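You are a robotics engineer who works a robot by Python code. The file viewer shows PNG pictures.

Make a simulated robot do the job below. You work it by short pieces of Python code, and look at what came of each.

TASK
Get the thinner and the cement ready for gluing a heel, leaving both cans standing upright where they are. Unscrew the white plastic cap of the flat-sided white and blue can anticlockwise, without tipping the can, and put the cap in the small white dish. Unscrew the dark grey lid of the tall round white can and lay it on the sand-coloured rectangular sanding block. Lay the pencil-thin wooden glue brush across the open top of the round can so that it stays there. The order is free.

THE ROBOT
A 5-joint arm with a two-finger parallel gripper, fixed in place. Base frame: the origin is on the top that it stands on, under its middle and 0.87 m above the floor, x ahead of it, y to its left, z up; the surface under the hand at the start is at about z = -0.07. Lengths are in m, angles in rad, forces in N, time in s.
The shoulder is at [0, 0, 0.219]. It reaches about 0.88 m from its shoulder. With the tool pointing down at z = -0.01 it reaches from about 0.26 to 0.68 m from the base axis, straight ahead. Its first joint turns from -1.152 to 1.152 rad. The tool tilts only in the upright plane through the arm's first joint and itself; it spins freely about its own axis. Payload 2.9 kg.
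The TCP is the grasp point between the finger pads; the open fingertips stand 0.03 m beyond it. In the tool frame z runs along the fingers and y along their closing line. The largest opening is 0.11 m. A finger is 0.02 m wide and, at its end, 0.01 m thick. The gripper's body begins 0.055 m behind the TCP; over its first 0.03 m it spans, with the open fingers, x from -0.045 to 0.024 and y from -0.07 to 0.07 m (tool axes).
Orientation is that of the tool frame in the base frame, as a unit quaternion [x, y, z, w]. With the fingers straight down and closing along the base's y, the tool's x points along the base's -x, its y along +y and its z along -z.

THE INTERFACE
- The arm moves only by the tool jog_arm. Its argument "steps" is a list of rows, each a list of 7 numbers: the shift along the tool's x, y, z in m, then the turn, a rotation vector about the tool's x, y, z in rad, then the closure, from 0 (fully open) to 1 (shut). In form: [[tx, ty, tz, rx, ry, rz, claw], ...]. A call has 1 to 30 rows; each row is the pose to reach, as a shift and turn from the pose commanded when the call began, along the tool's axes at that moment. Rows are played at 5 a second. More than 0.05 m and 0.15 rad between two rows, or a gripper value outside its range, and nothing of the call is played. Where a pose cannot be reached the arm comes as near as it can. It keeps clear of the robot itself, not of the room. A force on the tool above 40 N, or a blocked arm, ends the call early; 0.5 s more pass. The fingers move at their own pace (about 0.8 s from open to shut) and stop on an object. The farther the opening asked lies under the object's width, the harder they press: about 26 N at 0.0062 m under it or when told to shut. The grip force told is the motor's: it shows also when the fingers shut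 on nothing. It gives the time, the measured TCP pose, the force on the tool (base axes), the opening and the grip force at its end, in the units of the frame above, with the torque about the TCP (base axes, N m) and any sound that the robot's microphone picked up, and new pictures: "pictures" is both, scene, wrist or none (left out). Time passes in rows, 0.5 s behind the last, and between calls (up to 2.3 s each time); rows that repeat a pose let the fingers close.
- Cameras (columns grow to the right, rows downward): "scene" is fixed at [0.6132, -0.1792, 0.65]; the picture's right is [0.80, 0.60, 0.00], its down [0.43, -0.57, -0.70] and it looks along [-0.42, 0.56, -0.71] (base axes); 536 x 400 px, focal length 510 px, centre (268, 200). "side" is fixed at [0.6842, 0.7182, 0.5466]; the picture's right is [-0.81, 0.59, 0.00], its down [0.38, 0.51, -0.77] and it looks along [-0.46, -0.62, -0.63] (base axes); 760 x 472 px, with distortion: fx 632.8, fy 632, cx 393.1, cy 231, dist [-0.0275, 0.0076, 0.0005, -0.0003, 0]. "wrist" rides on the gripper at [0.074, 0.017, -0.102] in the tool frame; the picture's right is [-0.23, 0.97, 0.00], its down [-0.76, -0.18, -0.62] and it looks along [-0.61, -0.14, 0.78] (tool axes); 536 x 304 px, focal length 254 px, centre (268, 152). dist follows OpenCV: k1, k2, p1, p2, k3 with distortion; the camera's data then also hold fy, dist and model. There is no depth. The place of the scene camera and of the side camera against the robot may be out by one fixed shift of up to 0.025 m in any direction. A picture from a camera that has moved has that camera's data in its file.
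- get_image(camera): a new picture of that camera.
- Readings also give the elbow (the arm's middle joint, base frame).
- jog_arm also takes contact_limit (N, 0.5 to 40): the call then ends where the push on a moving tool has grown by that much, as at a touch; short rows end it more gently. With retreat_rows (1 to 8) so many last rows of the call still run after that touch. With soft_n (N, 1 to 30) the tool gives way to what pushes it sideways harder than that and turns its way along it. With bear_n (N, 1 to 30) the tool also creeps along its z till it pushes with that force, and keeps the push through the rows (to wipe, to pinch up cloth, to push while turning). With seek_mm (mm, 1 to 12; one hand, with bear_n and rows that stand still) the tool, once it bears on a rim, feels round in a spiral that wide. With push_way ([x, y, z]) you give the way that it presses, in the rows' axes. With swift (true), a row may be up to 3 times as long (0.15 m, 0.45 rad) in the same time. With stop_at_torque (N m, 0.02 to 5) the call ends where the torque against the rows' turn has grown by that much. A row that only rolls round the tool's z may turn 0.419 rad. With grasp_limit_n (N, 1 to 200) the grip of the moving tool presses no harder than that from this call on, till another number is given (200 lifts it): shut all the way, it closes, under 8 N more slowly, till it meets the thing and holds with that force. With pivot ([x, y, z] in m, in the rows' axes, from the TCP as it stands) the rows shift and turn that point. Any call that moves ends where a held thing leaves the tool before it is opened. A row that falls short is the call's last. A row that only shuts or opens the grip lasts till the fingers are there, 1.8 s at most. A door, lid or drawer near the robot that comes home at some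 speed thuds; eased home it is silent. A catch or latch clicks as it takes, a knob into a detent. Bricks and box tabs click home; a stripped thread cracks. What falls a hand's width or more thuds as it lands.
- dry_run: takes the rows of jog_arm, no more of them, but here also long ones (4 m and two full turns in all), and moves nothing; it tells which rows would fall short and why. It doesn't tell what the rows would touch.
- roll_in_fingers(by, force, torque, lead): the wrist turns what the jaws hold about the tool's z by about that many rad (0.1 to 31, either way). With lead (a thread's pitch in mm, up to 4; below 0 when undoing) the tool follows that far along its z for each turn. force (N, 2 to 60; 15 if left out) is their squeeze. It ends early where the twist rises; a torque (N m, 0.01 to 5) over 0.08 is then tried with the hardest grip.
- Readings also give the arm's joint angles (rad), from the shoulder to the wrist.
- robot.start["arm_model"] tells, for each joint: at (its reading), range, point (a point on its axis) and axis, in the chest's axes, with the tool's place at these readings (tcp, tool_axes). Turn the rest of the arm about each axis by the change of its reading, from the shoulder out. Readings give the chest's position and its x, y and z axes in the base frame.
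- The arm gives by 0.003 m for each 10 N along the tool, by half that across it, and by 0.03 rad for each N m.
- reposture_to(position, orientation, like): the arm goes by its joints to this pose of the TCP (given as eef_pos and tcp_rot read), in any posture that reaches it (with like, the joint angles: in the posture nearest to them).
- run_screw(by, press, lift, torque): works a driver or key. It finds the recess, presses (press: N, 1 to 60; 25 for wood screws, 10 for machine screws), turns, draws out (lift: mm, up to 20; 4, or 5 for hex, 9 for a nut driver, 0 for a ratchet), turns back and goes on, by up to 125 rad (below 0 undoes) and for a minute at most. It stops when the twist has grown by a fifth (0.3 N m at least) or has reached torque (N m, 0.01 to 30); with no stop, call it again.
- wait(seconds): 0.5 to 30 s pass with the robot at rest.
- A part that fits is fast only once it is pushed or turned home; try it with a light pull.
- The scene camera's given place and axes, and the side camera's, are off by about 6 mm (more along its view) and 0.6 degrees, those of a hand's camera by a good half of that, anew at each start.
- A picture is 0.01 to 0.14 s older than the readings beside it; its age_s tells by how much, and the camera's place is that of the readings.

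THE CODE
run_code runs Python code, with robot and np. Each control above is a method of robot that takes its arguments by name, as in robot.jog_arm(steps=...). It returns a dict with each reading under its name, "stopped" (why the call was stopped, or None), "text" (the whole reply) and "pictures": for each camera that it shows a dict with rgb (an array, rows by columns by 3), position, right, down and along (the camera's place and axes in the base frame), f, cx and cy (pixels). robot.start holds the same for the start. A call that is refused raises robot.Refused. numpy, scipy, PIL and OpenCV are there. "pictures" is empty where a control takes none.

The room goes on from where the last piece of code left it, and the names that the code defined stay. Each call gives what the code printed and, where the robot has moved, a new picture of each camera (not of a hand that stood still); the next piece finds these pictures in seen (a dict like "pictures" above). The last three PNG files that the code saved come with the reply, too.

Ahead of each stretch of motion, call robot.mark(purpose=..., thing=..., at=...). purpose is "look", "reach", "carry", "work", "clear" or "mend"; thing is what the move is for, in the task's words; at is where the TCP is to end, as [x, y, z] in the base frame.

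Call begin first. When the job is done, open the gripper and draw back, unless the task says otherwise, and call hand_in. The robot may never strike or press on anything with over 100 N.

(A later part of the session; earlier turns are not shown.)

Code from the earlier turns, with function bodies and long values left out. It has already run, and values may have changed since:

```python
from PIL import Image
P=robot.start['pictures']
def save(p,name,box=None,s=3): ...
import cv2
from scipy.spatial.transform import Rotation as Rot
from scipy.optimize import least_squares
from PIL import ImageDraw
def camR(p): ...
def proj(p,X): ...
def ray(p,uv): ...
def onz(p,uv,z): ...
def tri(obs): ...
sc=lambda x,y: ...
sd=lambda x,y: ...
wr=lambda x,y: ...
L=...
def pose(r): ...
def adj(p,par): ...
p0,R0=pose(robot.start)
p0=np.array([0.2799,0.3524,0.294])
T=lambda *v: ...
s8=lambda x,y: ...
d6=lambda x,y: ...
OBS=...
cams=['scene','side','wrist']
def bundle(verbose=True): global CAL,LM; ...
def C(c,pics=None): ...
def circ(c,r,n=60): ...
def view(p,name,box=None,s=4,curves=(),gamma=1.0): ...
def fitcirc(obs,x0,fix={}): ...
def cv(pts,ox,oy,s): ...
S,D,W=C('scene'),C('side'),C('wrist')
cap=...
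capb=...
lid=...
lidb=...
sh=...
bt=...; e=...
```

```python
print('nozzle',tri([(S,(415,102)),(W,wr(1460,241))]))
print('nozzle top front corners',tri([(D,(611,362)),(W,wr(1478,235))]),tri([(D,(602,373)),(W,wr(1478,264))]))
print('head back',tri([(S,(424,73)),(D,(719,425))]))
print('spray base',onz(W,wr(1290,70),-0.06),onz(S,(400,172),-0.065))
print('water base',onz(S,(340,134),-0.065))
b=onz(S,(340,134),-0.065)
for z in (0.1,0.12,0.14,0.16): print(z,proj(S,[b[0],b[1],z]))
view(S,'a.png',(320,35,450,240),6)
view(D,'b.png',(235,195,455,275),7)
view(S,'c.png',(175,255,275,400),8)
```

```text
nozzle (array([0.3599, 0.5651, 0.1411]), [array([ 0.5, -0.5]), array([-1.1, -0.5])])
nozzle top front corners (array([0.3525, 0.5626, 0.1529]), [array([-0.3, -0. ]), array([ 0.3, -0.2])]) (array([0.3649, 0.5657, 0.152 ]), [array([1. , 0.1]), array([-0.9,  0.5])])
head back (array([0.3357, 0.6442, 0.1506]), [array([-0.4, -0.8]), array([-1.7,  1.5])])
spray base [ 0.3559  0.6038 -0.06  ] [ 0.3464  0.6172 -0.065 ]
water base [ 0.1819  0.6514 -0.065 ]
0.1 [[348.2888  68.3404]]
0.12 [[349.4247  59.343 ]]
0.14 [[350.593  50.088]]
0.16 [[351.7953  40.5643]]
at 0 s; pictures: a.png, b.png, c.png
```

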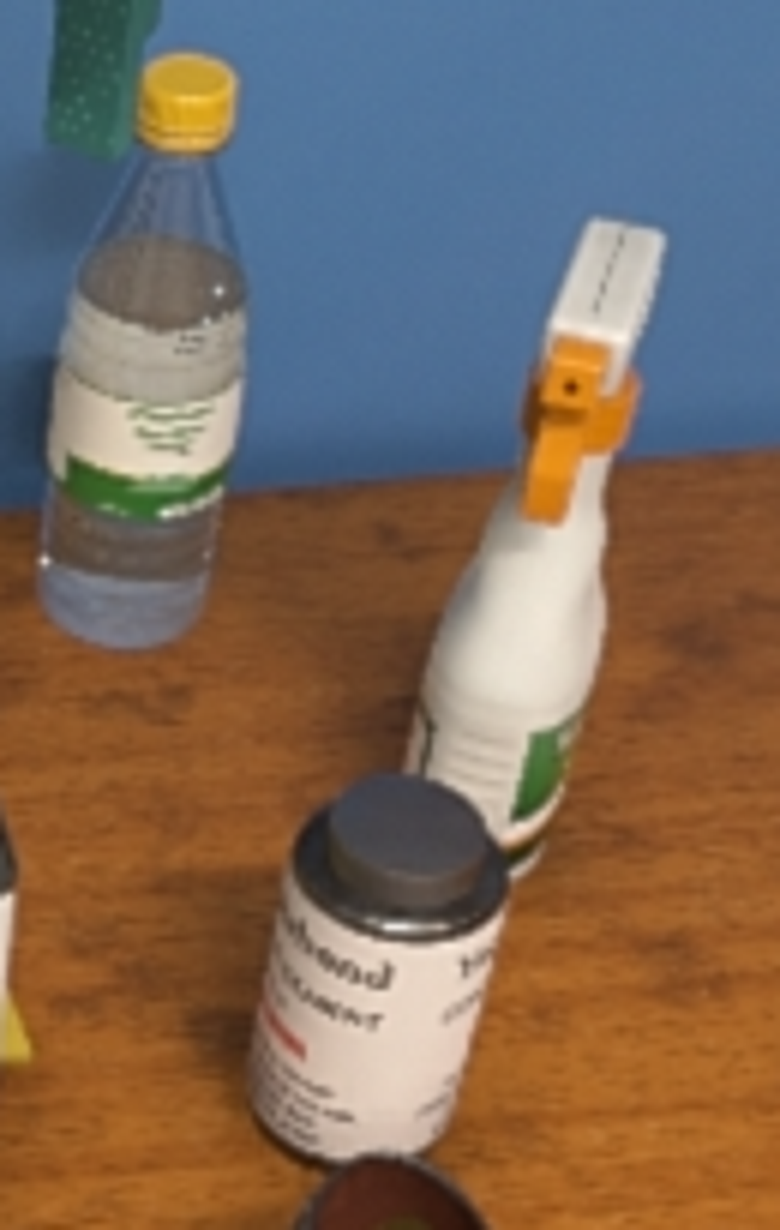

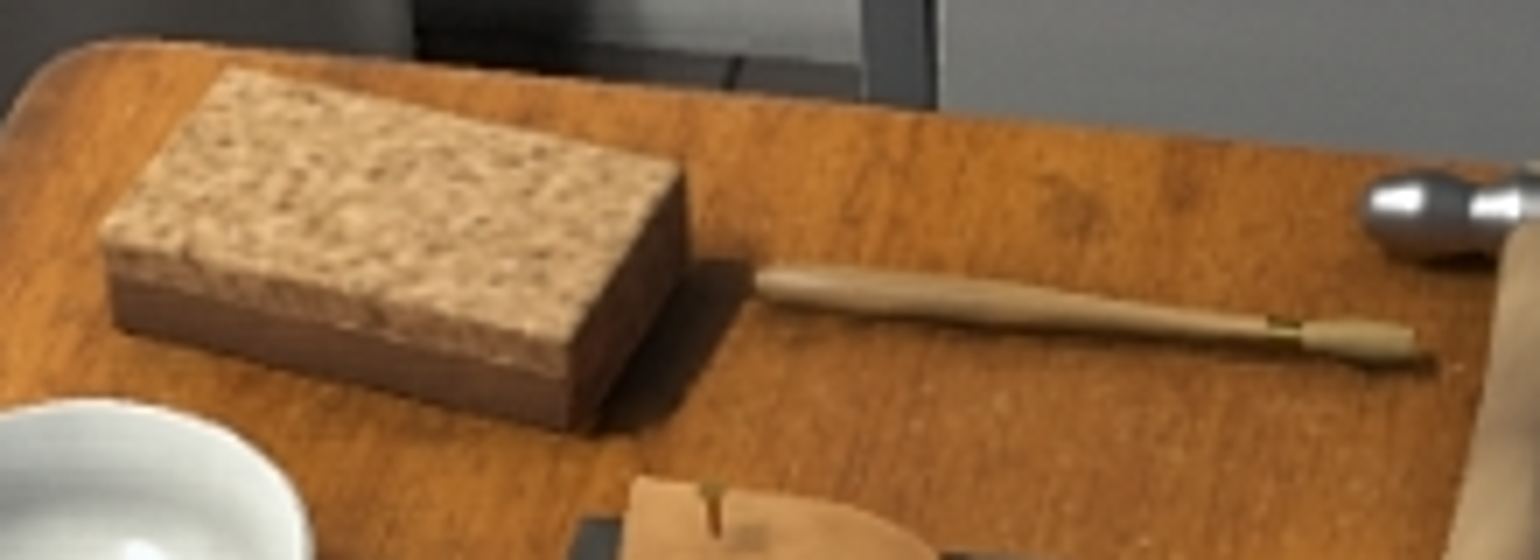

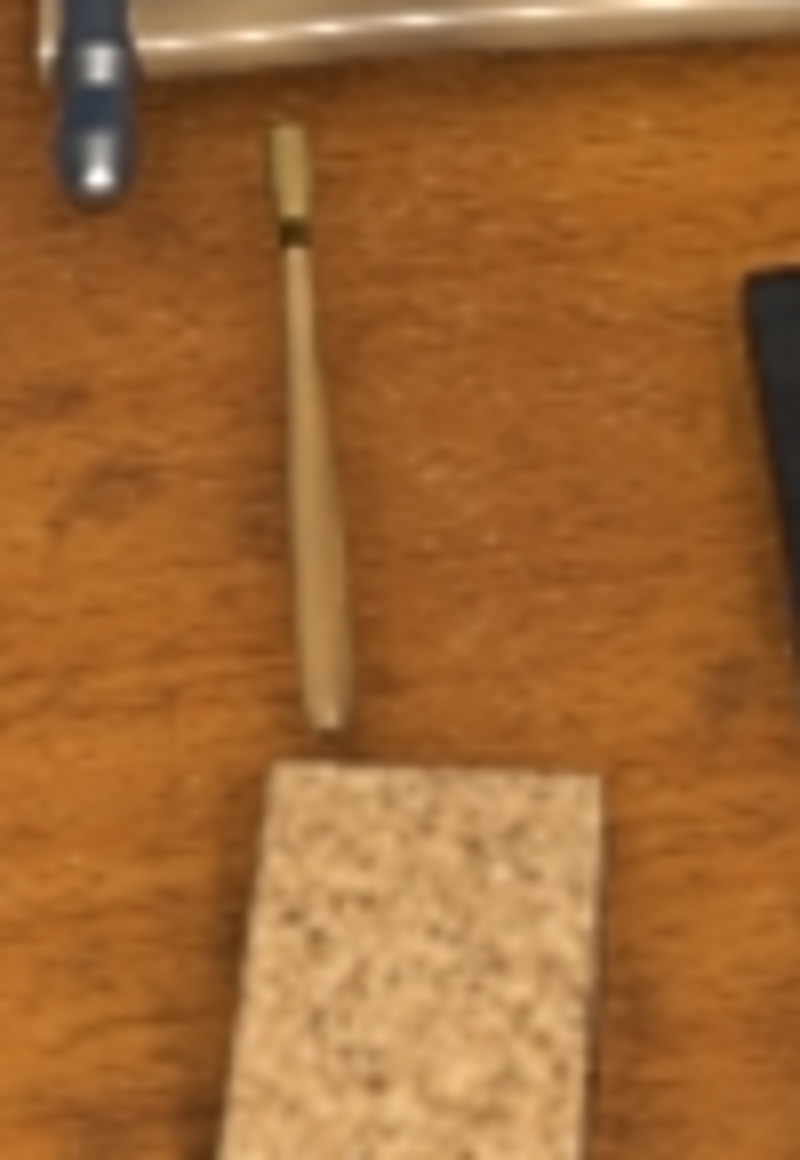

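```python
def Ryaw(a): return Rot.from_euler('z',a).as_matrix()@np.diag([-1.,1,-1])
last=robot.start
LOG=[]
def yaw_of(r):
    q=r['joint angles']; y0=-(q[0]+q[6])
    R=pose(r)[1]; y=np.arctan2(-R[1,0],-R[0,0])
    return y+2*np.pi*np.round((y0-y)/(2*np.pi))
def rep(r):
    global last; last=r; LOG.append(r)
    print(r['text']); print('yaw deg',round(np.degrees(yaw_of(r)),2),'toolz',pose(r)[1][:,2]); return r
cw=lambda w:float(np.clip(1-w/0.11,0,1))
cmd=dict(p=np.array([0.28,0.3524,0.294]),yaw=0.0,claw=0.0)
def rounded(pts,rad):
    pts=[np.array(p,float) for p in pts]; out=[pts[0]]
    for a,b,c in zip(pts,pts[1:],pts[2:]):
        la,lc=np.linalg.norm(a-b),np.linalg.norm(c-b)
        p=b+(a-b)/la*min(rad,la/2); q=b+(c-b)/lc*min(rad,lc/2)
        out+=[(1-t)**2*p+2*t*(1-t)*b+t*t*q for t in np.linspace(0,1,12)]
    out.append(pts[-1]); return np.array(out)
def prof(n,ramp=0.3):
    t=(np.arange(n)+.5)/n; v=np.minimum(1,np.minimum(t,1-t)/ramp); return np.cumsum(v)/v.sum()
def plan(pts,yaw=None,claw=None,step=0.035,rad=0.04,yspan=(0,1),cspan=(0,1),nmin=3,ystep=0.14):
    path=rounded([cmd['p']]+list(pts),rad); s=np.r_[0,np.cumsum(np.linalg.norm(np.diff(path,axis=0),axis=1)+1e-9)]
    yaw=cmd['yaw'] if yaw is None else yaw; claw=cmd['claw'] if claw is None else claw
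    for n in range(nmin,200):
        u=prof(n); t=(np.arange(n)+1)/n
        X=np.c_[[np.interp(u*s[-1],s,path[:,i]) for i in range(3)]].T
        ty=np.clip((t-yspan[0])/(yspan[1]-yspan[0]),0,1)
        Y=cmd['yaw']+(yaw-cmd['yaw'])*np.interp(ty,np.linspace(0,1,101),np.r_[0,prof(100,0.15)])
        G=cmd['claw']+(claw-cmd['claw'])*np.clip((t-cspan[0])/(cspan[1]-cspan[0]),0,1)
        if np.linalg.norm(np.diff(np.r_[[cmd['p']],X],axis=0),axis=1).max()<=step and np.abs(np.diff(np.r_[cmd['yaw'],Y])).max()<=ystep: break
    return X,Y,G
def rows_of(X,Y,G):
    R=Ryaw(cmd['yaw'])
    return [[*map(float,R.T@(x-cmd['p'])),0.,0.,float(-(y-cmd['yaw'])),float(g)] for x,y,g in zip(X,Y,G)]
def play(X,Y,G,**kw):
    r=robot.jog_arm(steps=rows_of(X,Y,G),**kw); rep(r)
    cmd.update(p=np.array(X[-1],float),yaw=float(Y[-1]),claw=float(G[-1]))
    if r['stopped']: cmd.update(p=pose(r)[0],yaw=yaw_of(r)); print('STOPPED',r['stopped'])
    return r
tgt=[0.258,0.370,0.122]
pl=plan([[0.258,0.370,0.19],tgt],np.radians(-110),cw(0.056))
print(len(pl[0])); d=robot.dry_run(steps=rows_of(*pl)); print(d['text'])
```

```text
17
every row is in reach
at 0 s; pictures: scene, wrist, side
```

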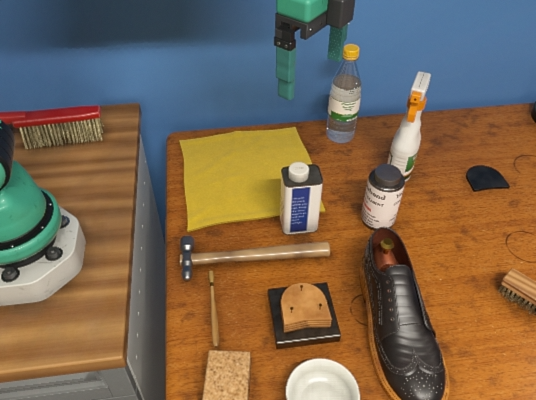

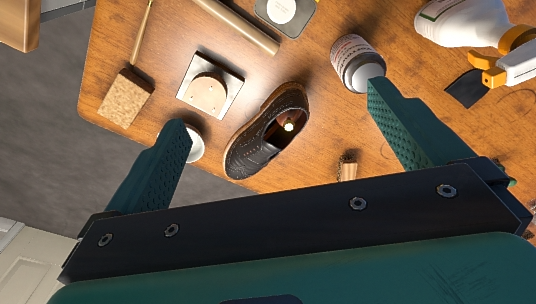

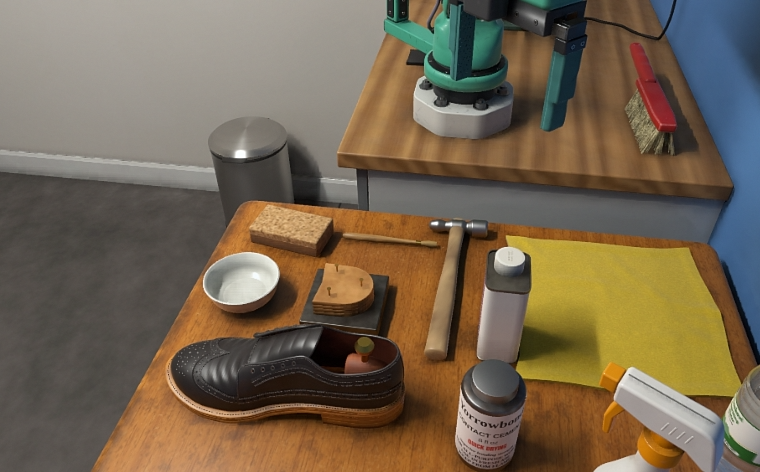

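```python
robot.mark(purpose="reach",thing="white plastic cap of the flat-sided can",at=[0.258,0.370,0.089])
r=play(*pl)
```

```text
t: 3.9
eef_pos: [0.2573, 0.37, 0.121]
tcp_rot: [0.819, 0.573, -0.001, 0.001]
wrist_force: [-0.9, -1.5, -0.3]
moment: [-0.02, -0.01, 0.0]
width: 0.0557
grasp_force: 0.1
joint angles: [-0.963, 0.435, 0.0, 1.822, 0.0, 0.888, 2.882]
elbow: [0.0977, 0.1387, 0.5143]
joints allow a turn about the tool's z of: [0.0, -5.76]
chest position: [0.0004, 0.0008, 0.2202]
chest axes: [[1.0, 0.0, 0.0], [0.0, 1.0, 0.0], [0.0, 0.0, 1.0]]
yaw deg -110.04 toolz [-0.0005 -0.0028 -1.    ]
at 4 s; pictures: scene, wrist, side
```

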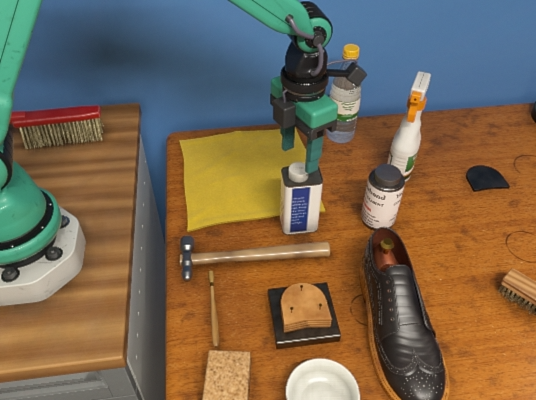

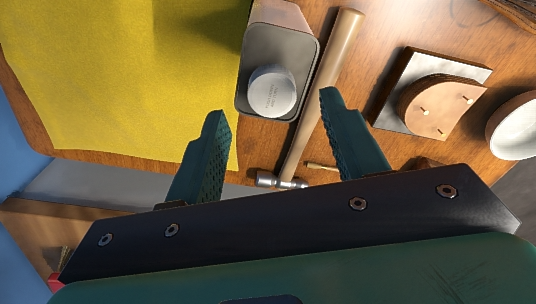

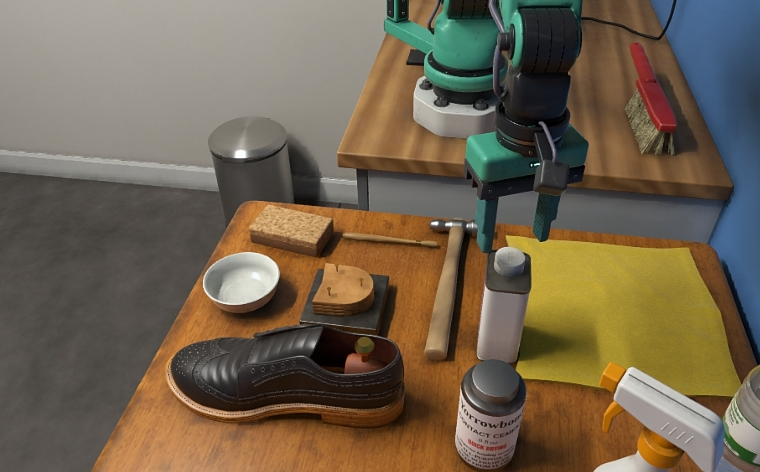

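```python
P1=dict(seen); r1=last
def fing(r,w=None):
    p,R=pose(r); w=(r['width'] if w is None else w)/2
    return [np.array([p+R@np.array(v) for v in [(.01,s*w,0),(.01,s*w,.03),(-.01,s*w,.03),(-.01,s*w,0)]]) for s in (1,-1)]
cs=[circ(cap[:3],cap[3])]+fing(r1)
view(C('wrist',P1),'a.png',(190,0,370,160),8,cs)
view(C('wrist',P1),'b.png',(360,30,536,170),8,[[LM[k]] for k in 'A B C D N1 N2 N3'.split()])
i1=view(C('scene',P1),None,(265,120,335,200),10,cs); i2=view(C('side',P1),None,(470,205,560,285),10,cs)
def cat(ims,name):
    o=Image.new('RGB',(sum(i.width for i in ims),max(i.height for i in ims)));x=0
    for i in ims: o.paste(i,(x,0)); x+=i.width
    o.save(name)
cat([i1,i2],'c.png')
p,R=pose(r1); print(R.T@(P1['wrist']['position']-p), R0.T@(P['wrist']['position']-pose(robot.start)[0]))
```

```text
[ 0.0735  0.0171 -0.1016] [ 0.0731  0.0185 -0.1035]
at 4 s; pictures: a.png, b.png, c.png
```

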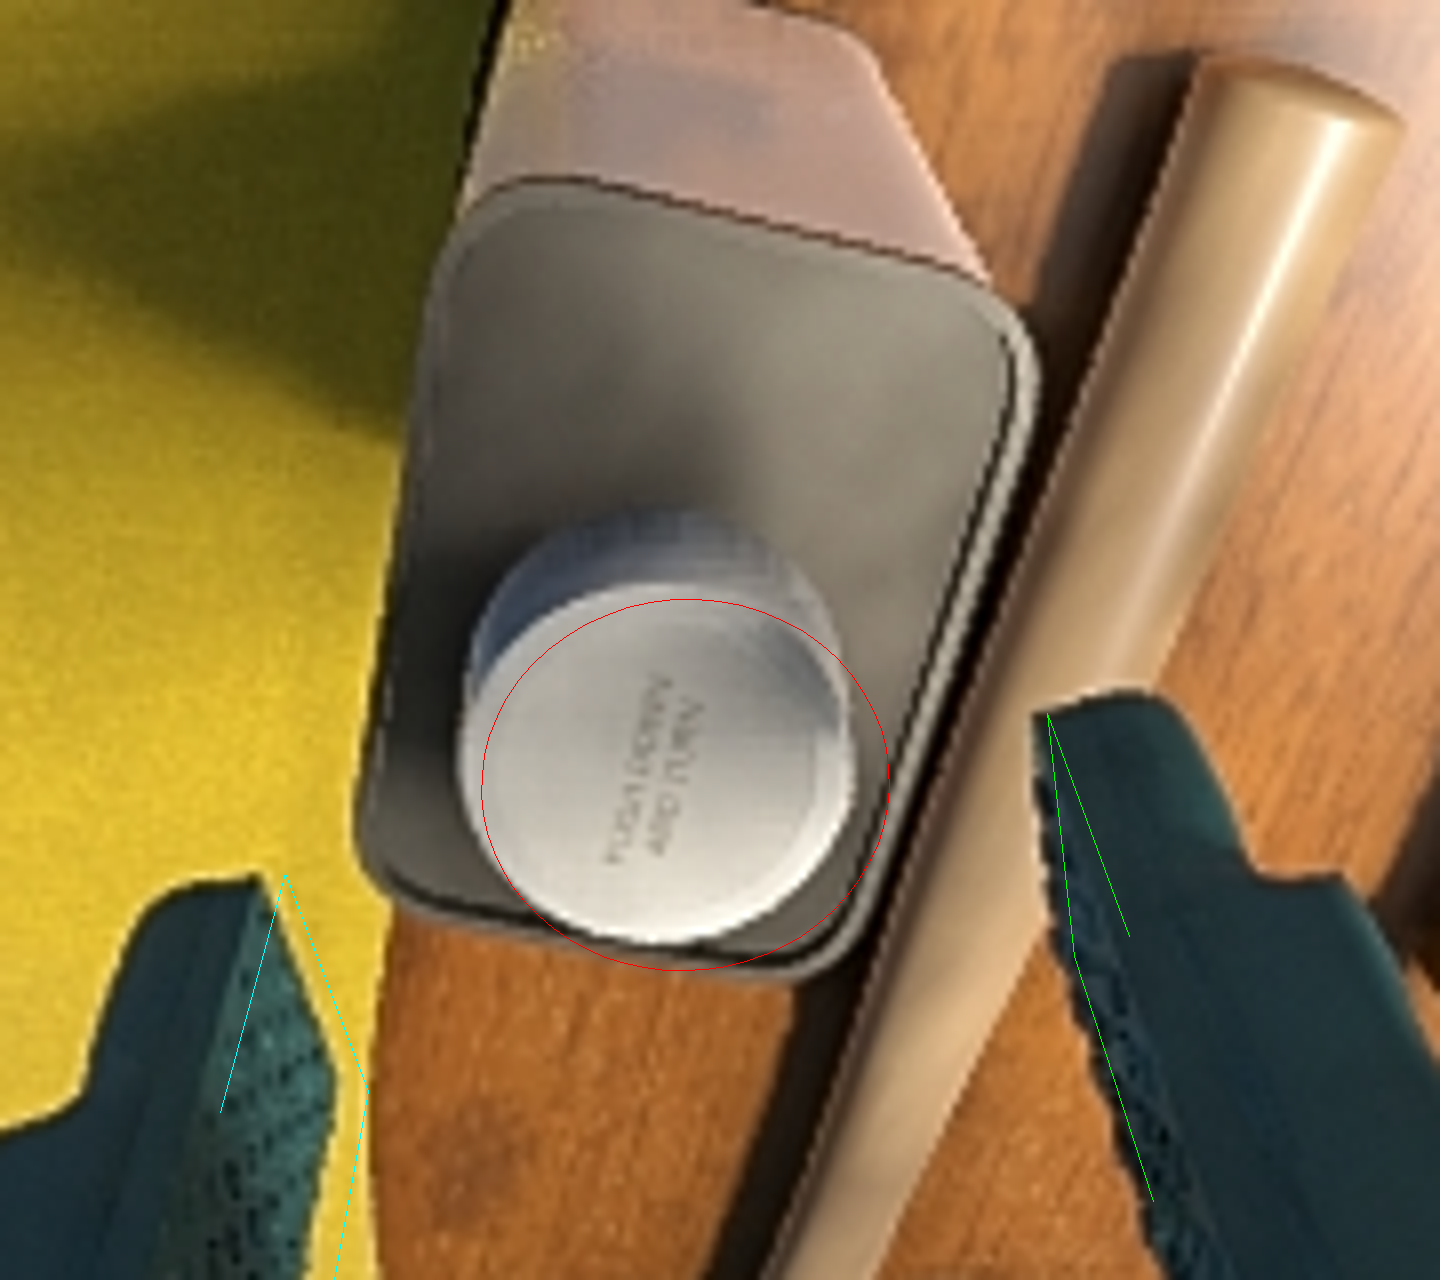

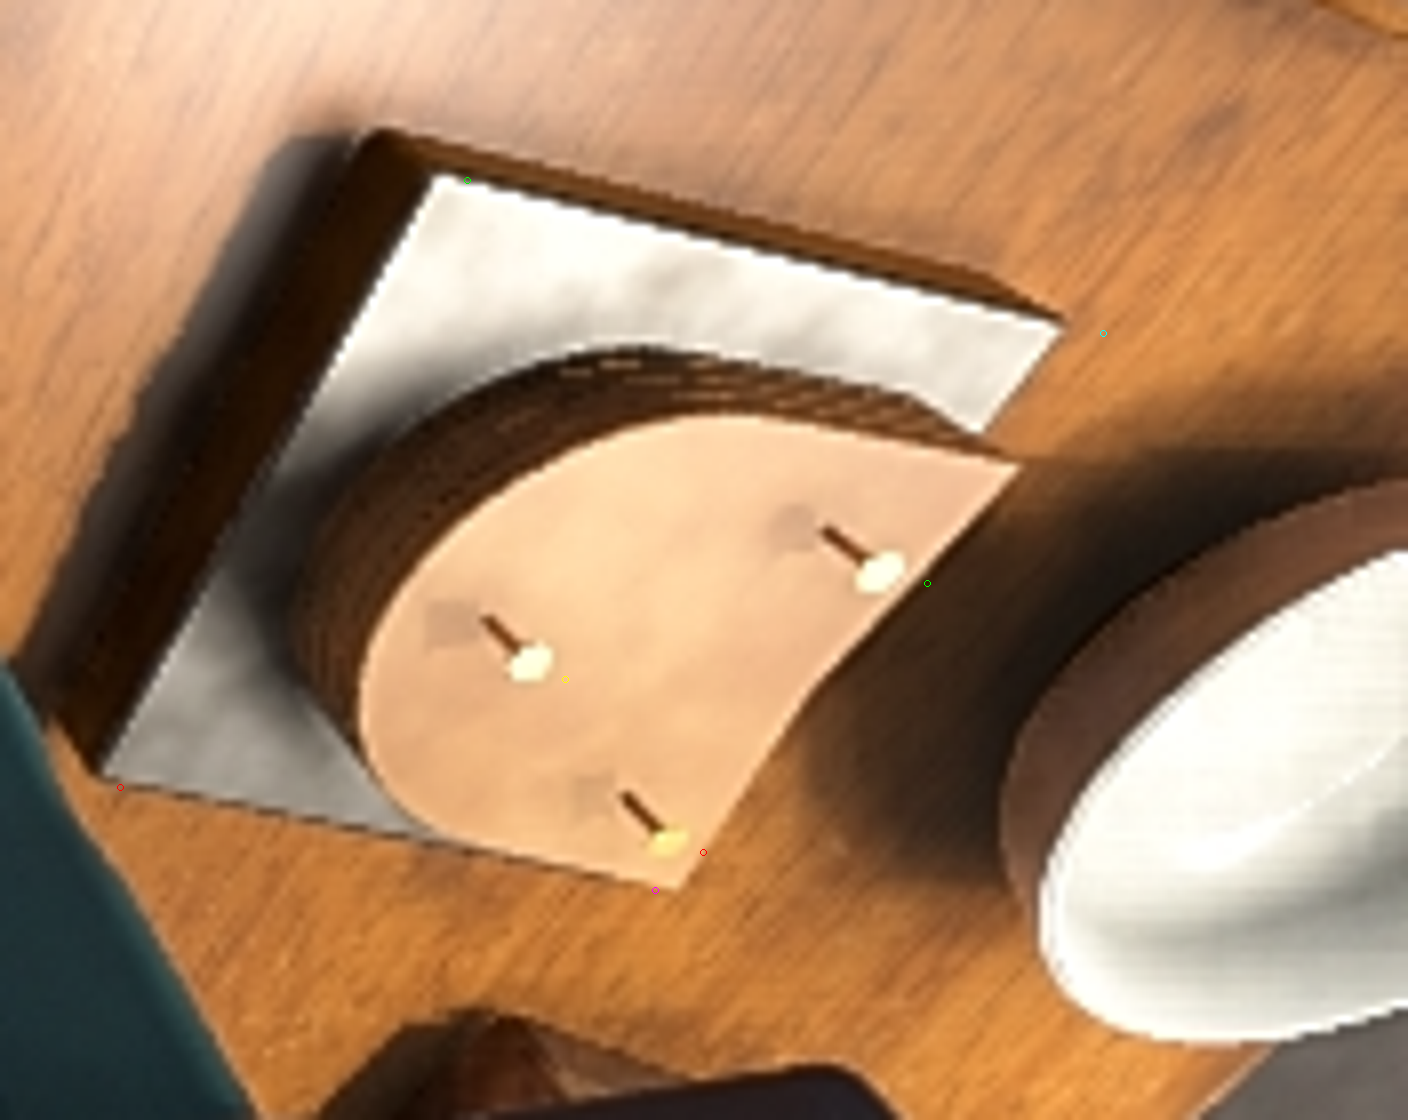

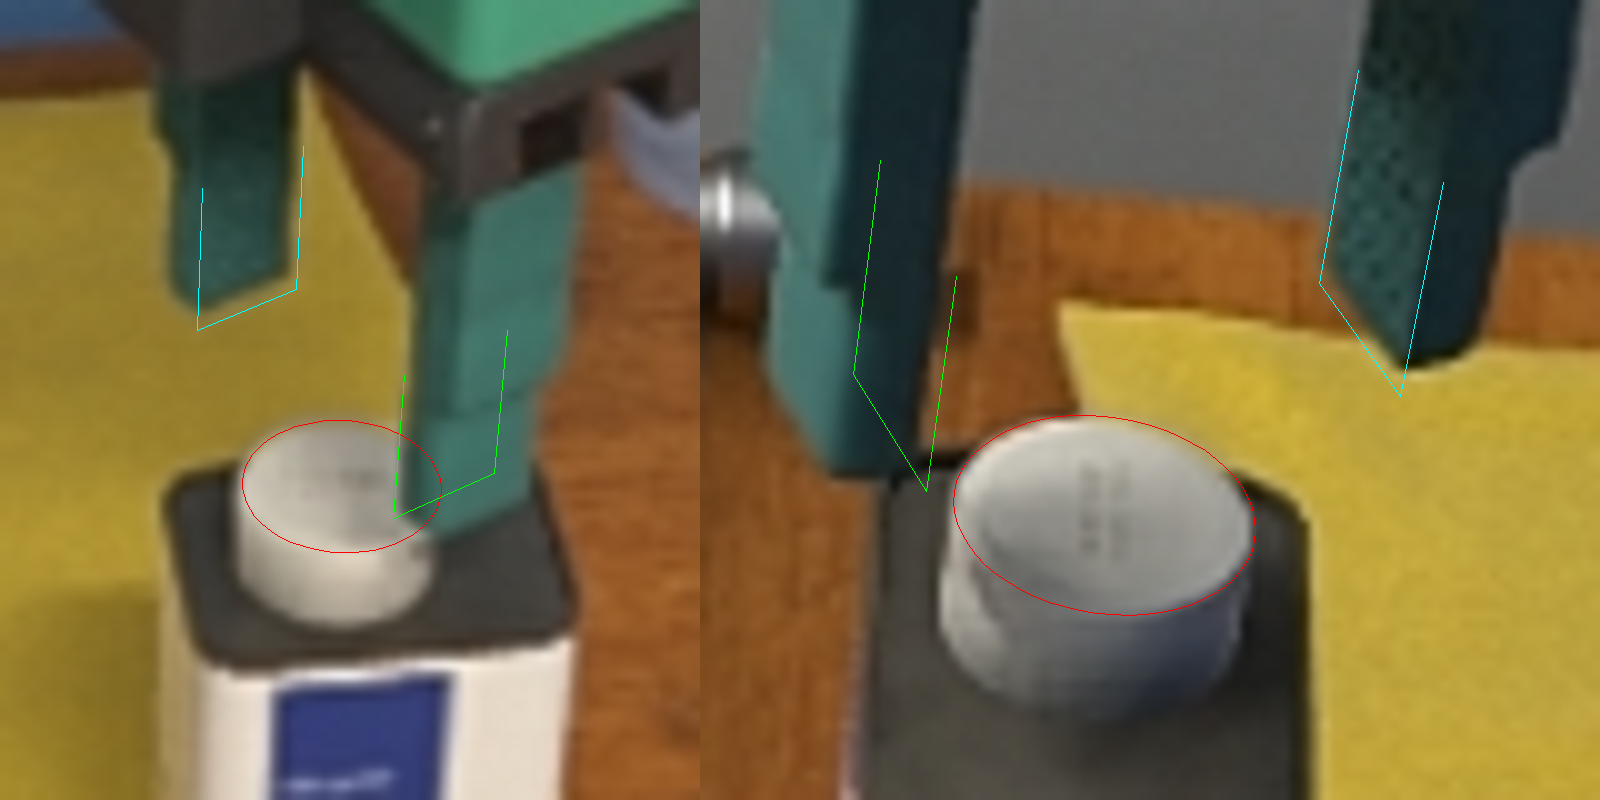

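```python
AM=robot.start['arm_model']
def fk(q):
    M=np.eye(4)
    for i in range(7):
        a=np.array(AM['axis'][i],float)
        if np.linalg.norm(a)<.5: continue
        Ri=Rot.from_rotvec(a/np.linalg.norm(a)*(q[i]-AM['at'][i])).as_matrix(); pt=np.array(AM['point'][i])
        Mi=np.eye(4);Mi[:3,:3]=Ri;Mi[:3,3]=pt-Ri@pt; M=M@Mi
    return M[:3,:3]@np.array(AM['tcp'])+M[:3,3]+[0,0,.219], M[:3,:3]@np.array(AM['tool_axes']).T
print(fk(r1['joint angles']),fk(robot.start['joint angles'])[0])
Wn=Rot.from_matrix([camR(P['wrist'])@R0,camR(P1['wrist'])@pose(r1)[1]]).mean().as_matrix(); print(Wn)
def wcam(pic,p,R):
    q=dict(pic); q['position']=p+R@np.array([.074,.017,-.102]); q['right'],q['down'],q['along']=Wn@R.T; return q
def best(r):
    p,R=pose(r); p2,R2=fk(r['joint angles']); return (p+p2)/2,Rot.from_matrix([R,R2]).mean().as_matrix()
POSES=[best(robot.start),best(r1)]; WID=[.11,.056]
OB=[]
for k,o in L.items():
    for c,uv in o.items(): OB.append((c,0,k,uv,1.0 if k in('bend','btip','knob') else 0.5))
OB+=[('scene',0,(1,1),s8(622,467),.7),('scene',0,(-1,1),s8(712,493),.7),('scene',0,(-1,-1),s8(350,782),.8),
('side',0,(-1,-1),d6(520,483),.7),('side',0,(1,-1),d6(607,452),.7),('side',0,(-1,1),d6(1025,770),.8),
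('wrist',0,(1,1),wr(1103,240),1),('wrist',0,(-1,1),wr(1102,325),1),('wrist',0,(1,-1),wr(545,355),1),('wrist',0,(-1,-1),wr(578,428),1)]
a8=lambda x,y:(190+x/8,y/8); b8=lambda x,y:(360+x/8,30+y/8)
OB+=[('wrist',1,(1,1),a8(1033,712),.6),('wrist',1,(1,-1),a8(260,874),.6),('wrist',1,(-1,-1),a8(337,1075),.8),
('wrist',1,'cap',a8(656,758),.5),('wrist',1,'A',b8(102,777),.5),('wrist',1,'B',b8(437,174),.5),('wrist',1,'C',b8(1066,323),.5),
('wrist',1,'N1',b8(531,663),.5),('wrist',1,'N2',b8(668,842),.5),('wrist',1,'N3',b8(881,572),.5),
('scene',1,(-1,-1),(265+20.0,120+31.0),.6),('scene',1,(1,-1),(265+28.4,120+27.3),.6),('scene',1,(-1,1),(265+40.7,120+51.0),.8),
('side',1,(1,-1),(470+70.3,205+37.0),.6),('side',1,(-1,-1),(470+63.0,205+27.2),.7)]
def bundle2():
    global CAL,LM,FG,DP
    names=sorted({o[2] for o in OB if isinstance(o[2],str)}); n=len(POSES)
    sig=np.array(([.014]*3+[.008]*3)*2+[.003]*3+[.005]*3+[.001,.001,.0007]+([.0005]*3+[.0015]*3)*n); m=len(sig)
    def f(x):
        r=[x[:m]/sig]; PS=[(p+x[21+6*i:24+6*i],Rot.from_rotvec(x[24+6*i:27+6*i]).as_matrix()@R) for i,(p,R) in enumerate(POSES)]
        cc={}
        for c,k,nm,uv,s in OB:
            i=cams.index(c); p,R=PS[k]
            X=x[m+3*names.index(nm):][:3] if isinstance(nm,str) else p+R@np.array([nm[0]*(.0095+x[18]),nm[1]*(WID[k]/2+x[19]),.03+x[20]])
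            if (c,k) not in cc: cc[c,k]=adj(wcam(P[c],p,R) if c=='wrist' else P[c],x[6*i:6*i+6])
            r.append((proj(cc[c,k],X)[0]-uv)/s)
        return np.concatenate(r)
    s=least_squares(f,np.r_[np.zeros(m),np.ravel([LM[k] for k in names])],loss='soft_l1',x_scale=0.01)
    CAL={c:s.x[6*i:6*i+6] for i,c in enumerate(cams)}; FG=s.x[18:21]; DP=s.x[21:m].reshape(-1,6)
    LM={k:s.x[m+3*i:m+3+3*i] for i,k in enumerate(names)}
    Cc=np.sqrt(np.diag(np.linalg.inv(s.jac.T@s.jac)))
    print(CAL,FG,DP,sep='\n')
    for i,k in enumerate(names): print(k,LM[k],Cc[m+3*i:m+3+3*i])
    for o,r in zip(OB,s.fun[m:].reshape(-1,2)):
        if np.abs(r).max()>1.5: print('res',o[:3],r*o[4])
bundle2()
def WC(pics,r,pR=None): return adj(wcam(pics['wrist'],*(pR or best(r))),CAL['wrist'])
S,D,W,W1=C('scene'),C('side'),WC(P,robot.start),WC(P1,r1)
cap,e=fitcirc([(S,cv([(188,185),(290,120),(392,185)],270,150,10)),(D,cv([(272,185),(405,105),(541,200),(410,283),(305,250),(505,140)],465,235,9)),(W1,cv([(458,770),(660,580),(853,760),(650,944),(520,635),(800,630),(510,885),(790,890)],190,0,8))],[.258,.369,.073,.016]);print(cap,e)
print(fitcirc([(W1,cv([(665,507)],190,0,8))],cap-[0,0,.018,0],{0:cap[0],1:cap[1],3:cap[3]}))
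print(best(r1)[0])
```

```text
(array([0.2572, 0.3698, 0.1211]), array([[ 0.3412,  0.94  , -0.0019],
       [ 0.94  , -0.3412, -0.0028],
       [-0.0033, -0.0009, -1.    ]])) [0.2803 0.3524 0.2937]
[[-0.227   0.9739  0.0007]
 [-0.7615 -0.177  -0.6235]
 [-0.6071 -0.1421  0.7818]]
{'scene': array([-0.0082, -0.0028,  0.0107,  0.001 , -0.0017,  0.0019]), 'side': array([0.0077, 0.0011, 0.0052, 0.0023, 0.003 , 0.0005]), 'wrist': array([-0.0023,  0.0009, -0.0042, -0.002 ,  0.0007,  0.0028])}
[-0.0002  0.0011  0.0001]
[[-0.      0.0003  0.      0.0001  0.0001 -0.0001]
 [ 0.0001 -0.0003 -0.      0.0002  0.0002  0.    ]]
A [ 0.3125  0.2105 -0.053 ] [0.0009 0.0013 0.0019]
B [ 0.3812  0.2804 -0.0515] [0.0009 0.0011 0.0019]
C [ 0.45    0.211  -0.0524] [0.0012 0.0014 0.0018]
D [ 0.3804  0.1419 -0.0531] [0.0013 0.0018 0.0021]
N1 [ 0.3655  0.2264 -0.0158] [0.0009 0.0012 0.0016]
N2 [ 0.376   0.1847 -0.0164] [0.001  0.0014 0.0017]
N3 [ 0.4073  0.2157 -0.0162] [0.001  0.0013 0.0017]
S1 [ 0.3113  0.0678 -0.0441] [0.0012 0.002  0.002 ]
S2 [ 0.3601  0.1023 -0.0441] [0.0012 0.0019 0.0023]
S3 [ 0.4216  0.0121 -0.0449] [0.0016 0.0028 0.0025]
S4 [ 0.3735 -0.0234 -0.0462] [0.0016 0.003  0.0026]
bend [ 0.3066  0.0872 -0.0649] [0.0015 0.0022 0.0027]
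btip [ 0.2064  0.1886 -0.0644] [0.0019 0.0019 0.0027]
cap [0.2579 0.3703 0.0696] [0.0007 0.0008 0.0014]
knob [0.4423 0.348  0.0293] [0.0013 0.0013 0.0019]
lid [0.3745 0.4733 0.0496] [0.0011 0.0011 0.0016]
res ('side', 0, 'A') [-1.0918  0.0168]
res ('side', 0, 'D') [ 1.0969 -0.3082]
res ('wrist', 0, 'N3') [-0.1946 -0.877 ]
res ('wrist', 0, 'cap') [ 0.7958 -0.4617]
res ('side', 0, 'S2') [-0.1117  0.9399]
res ('wrist', 1, 'cap') [0.5125 1.1838]
[0.2573 0.37   0.0689 0.0169] [ 0.3  0.2  0.5  0.   0.1 -0.4 -0.2  0.8  0.1  0.1 -0.3 -0.5  0.  -0.4 -0.1  0.1 -0.5]
(array([0.2573, 0.37  , 0.0532, 0.0169]), array([0.]))
[0.2572 0.3699 0.1211]
at 4 s; pictures: none, as the robot has not moved
```

```python
cmd['p']=best(r1)[0]
X,Y,G=plan([[0.2575,0.3701,0.0868]],step=0.012)
X=np.r_[X,[X[-1]]];Y=np.r_[Y,Y[-1]];G=np.r_[G,1.0]
r=play(X,Y,G,contact_limit=10); print(best(r)[0])
```

```text
t: 6.9
eef_pos: [0.2581, 0.3705, 0.0875]
tcp_rot: [0.819, 0.573, -0.001, 0.001]
wrist_force: [0.1, -1.3, 0.4]
moment: [-0.1, -0.14, -0.03]
width: 0.0323
grasp_force: 26.4
joint angles: [-0.962, 0.496, 0.0, 1.843, 0.0, 0.806, 2.882]
elbow: [0.1072, 0.1537, 0.5041]
joints allow a turn about the tool's z of: [0.0, -5.76]
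chest position: [0.0004, 0.0008, 0.2202]
chest axes: [[1.0, 0.0, 0.0], [0.0, 1.0, 0.0], [0.0, 0.0, 1.0]]
yaw deg -110.04 toolz [-0.0005 -0.0028 -1.    ]
[0.2581 0.3704 0.0877]
at 7 s; pictures: scene, wrist, side
```

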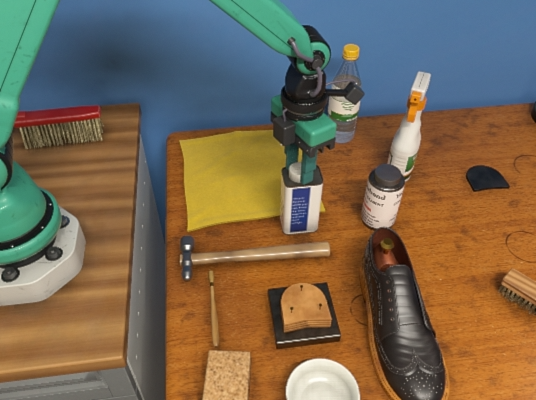

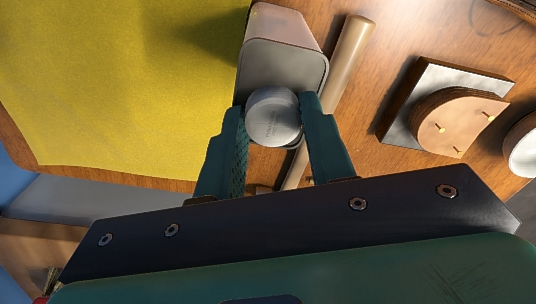

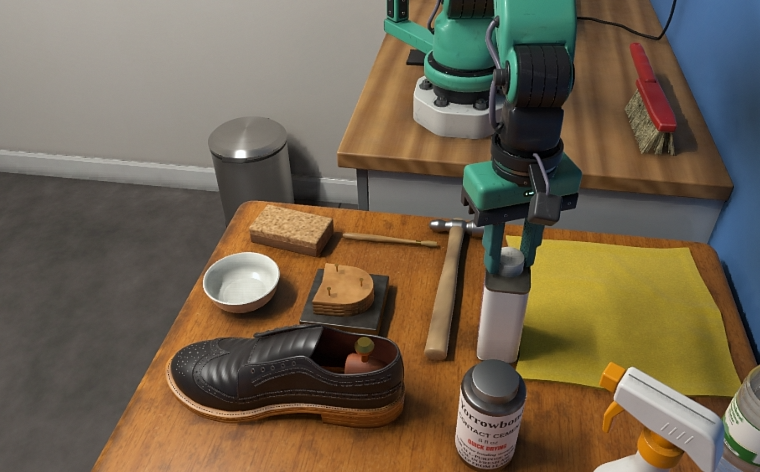

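```python
P2=dict(seen); r2=last
robot.mark(purpose="work",thing="white plastic cap of the flat-sided can",at=[0.2578,0.3702,0.087])
rows=[[0,0,0,0,0,0,1]]*6+[[0,0,0,0,0,-a,1] for a in (0.07,0.16,0.25,0.33)]
r=rep(robot.jog_arm(steps=rows,bear_n=24,pictures='both'))
sidep=robot.get_image(camera='side')['pictures']['side']
cat([view(P2['side'],None,(465,225,555,370),6),view(sidep,None,(465,225,555,370),6)],'a.png')
cat([view(P2['wrist'],None,(200,0,360,170),5),view(r['pictures']['wrist'],None,(200,0,360,170),5)],'b.png')
```

```text
t: 9.5
eef_pos: [0.26, 0.3718, 0.0886]
tcp_rot: [0.717, 0.697, 0.002, 0.0]
wrist_force: [-0.2, -4.2, 24.4]
moment: [-0.03, 0.05, -0.18]
width: 0.0323
grasp_force: 25.9
joint angles: [-0.96, 0.499, 0.0, 1.841, 0.0, 0.798, 2.559]
elbow: [0.1083, 0.1548, 0.504]
joints allow a turn about the tool's z of: [0.349, -5.411]
chest position: [0.0004, 0.0008, 0.2202]
chest axes: [[1.0, 0.0, 0.0002], [0.0, 1.0, 0.0002], [-0.0002, -0.0002, 1.0]]
yaw deg -91.62 toolz [ 0.0029  0.0028 -1.    ]
at 9 s; pictures: scene, wrist, side, a.png, b.png
```

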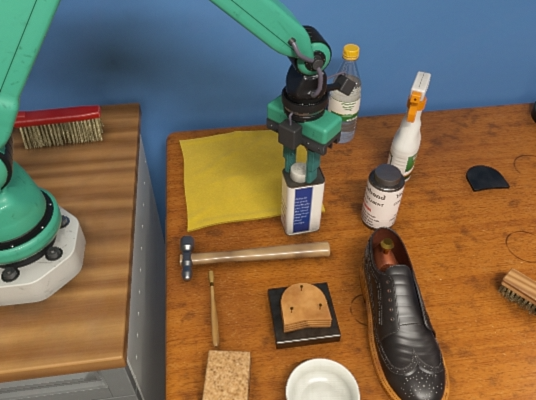

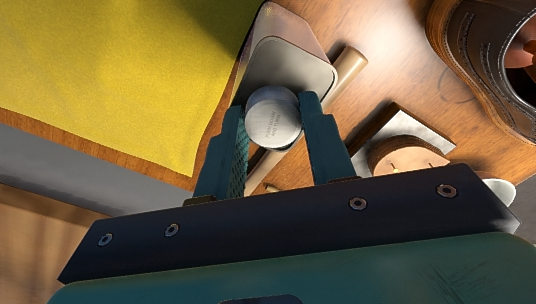

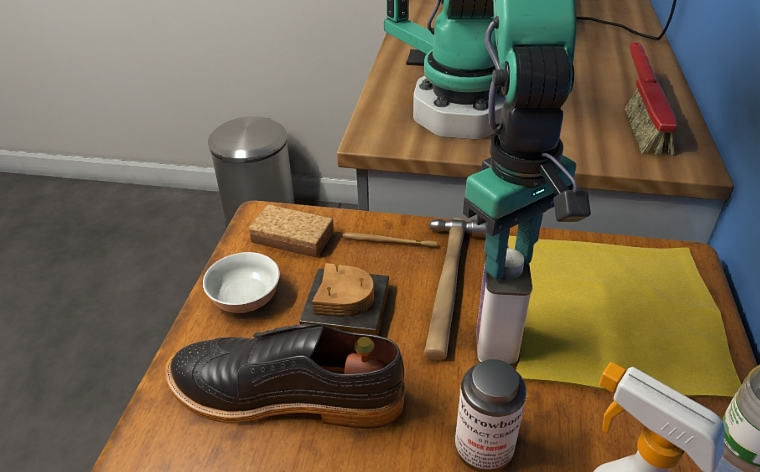

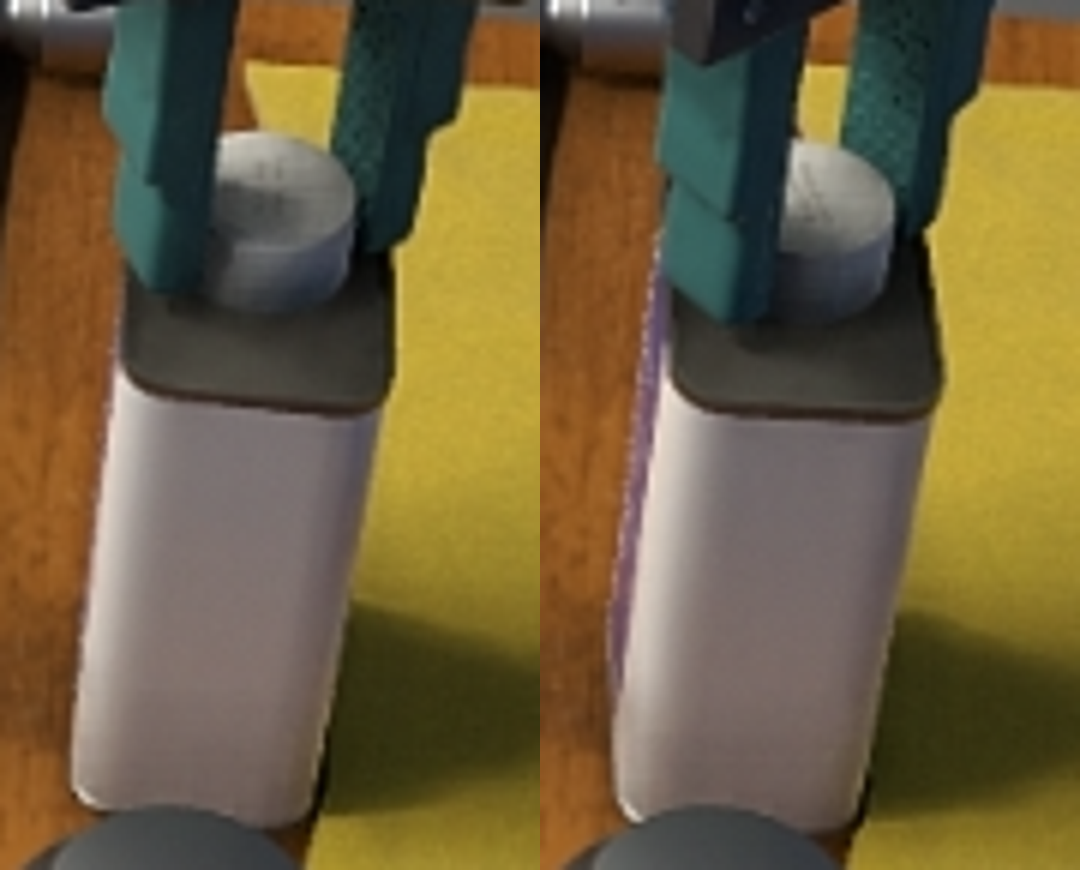

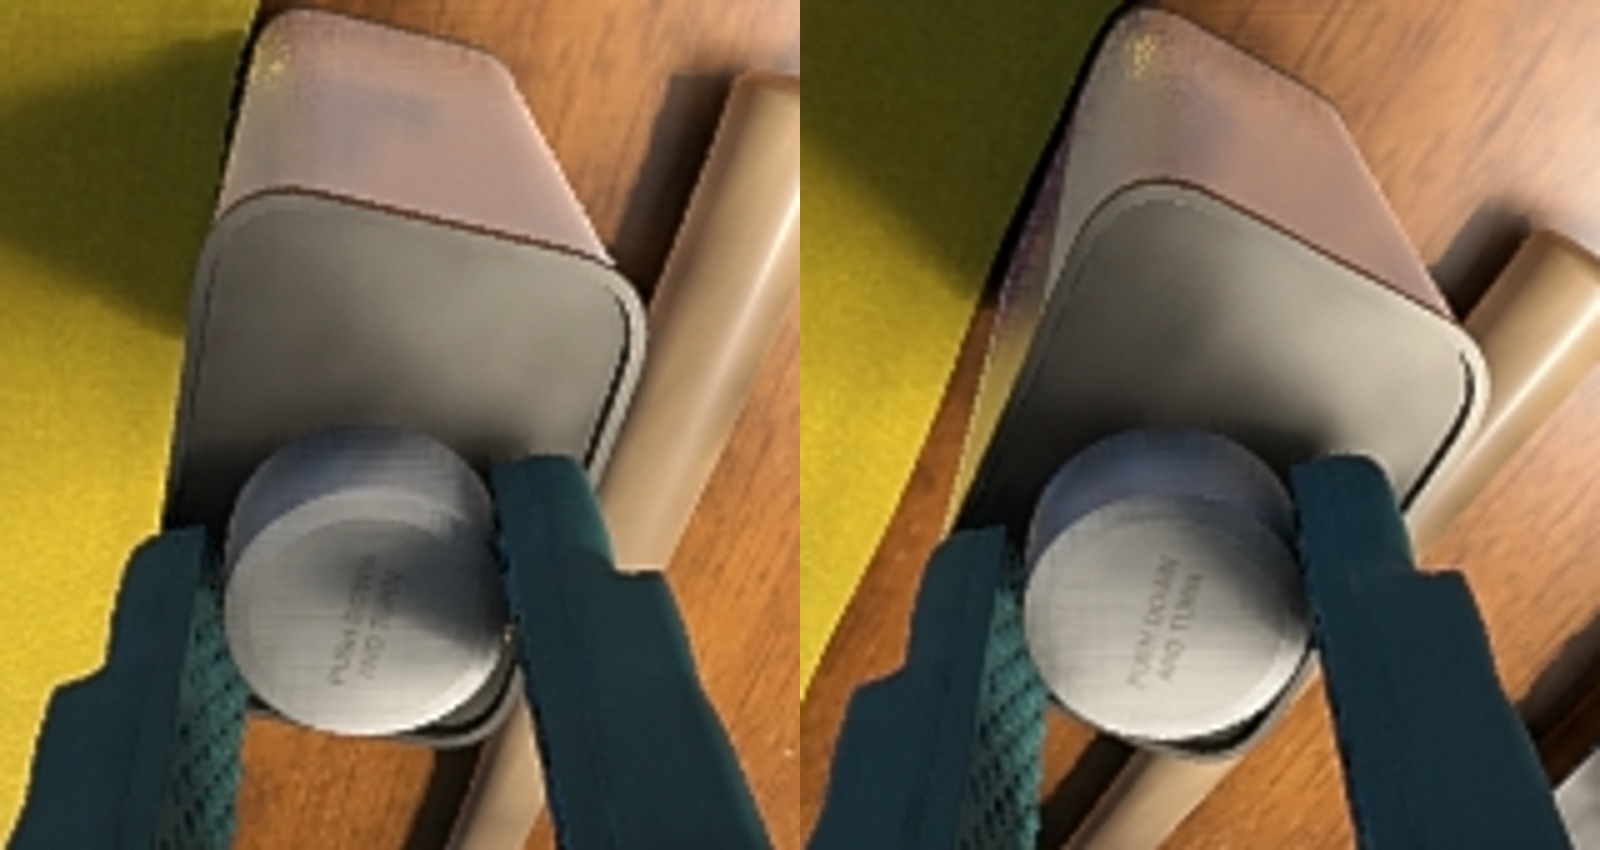

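```python
P3=dict(seen); r3=last
def ortho(p,c,z,half=0.05,n=700,gamma=1.0):
    g=np.linspace(-half,half,n); xx,yy=np.meshgrid(g,-g)
    uv=proj(p,np.c_[xx.ravel()+c[0],yy.ravel()+c[1],np.full(n*n,z)]).reshape(n,n,2).astype('float32')-0.5
    a=cv2.remap(np.asarray(p['rgb']).astype('uint8'),uv[...,0],uv[...,1],cv2.INTER_CUBIC)
    a=(255*(a/255.)**gamma).astype('uint8')
    im=Image.fromarray(a); d=ImageDraw.Draw(im); d.line([n/2-8,n/2,n/2+8,n/2],fill='red'); d.line([n/2,n/2-8,n/2,n/2+8],fill='red'); return im
def ang(p,a,b,z): d=onz(p,b,z)-onz(p,a,z); return np.degrees(np.arctan2(d[1],d[0]))
W2,W3=WC(P2,r2),WC(P3,r3)
print(ang(W2,*cv([(310,188),(590,257)],200,0,5),.052),ang(W3,*cv([(390,185),(645,315)],200,0,5),.052))
cat([ortho(W2,cap,.052),ortho(W3,cap,.052)],'a.png')
cat([ortho(W2,cap,.069,.022),ortho(W3,cap,.069,.022)],'b.png')
print(best(r2),best(r3))
```

```text
-46.11425092296062 -39.93797267369769
(array([0.2581, 0.3704, 0.0877]), array([[ 0.3424,  0.9395, -0.0012],
       [ 0.9395, -0.3424, -0.0028],
       [-0.003 , -0.0002, -1.    ]])) (array([0.26  , 0.3717, 0.0878]), array([[ 0.0282,  0.9996,  0.0025],
       [ 0.9996, -0.0282,  0.0029],
       [ 0.003 ,  0.0024, -1.    ]]))
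at 9 s; pictures: a.png, b.png
```

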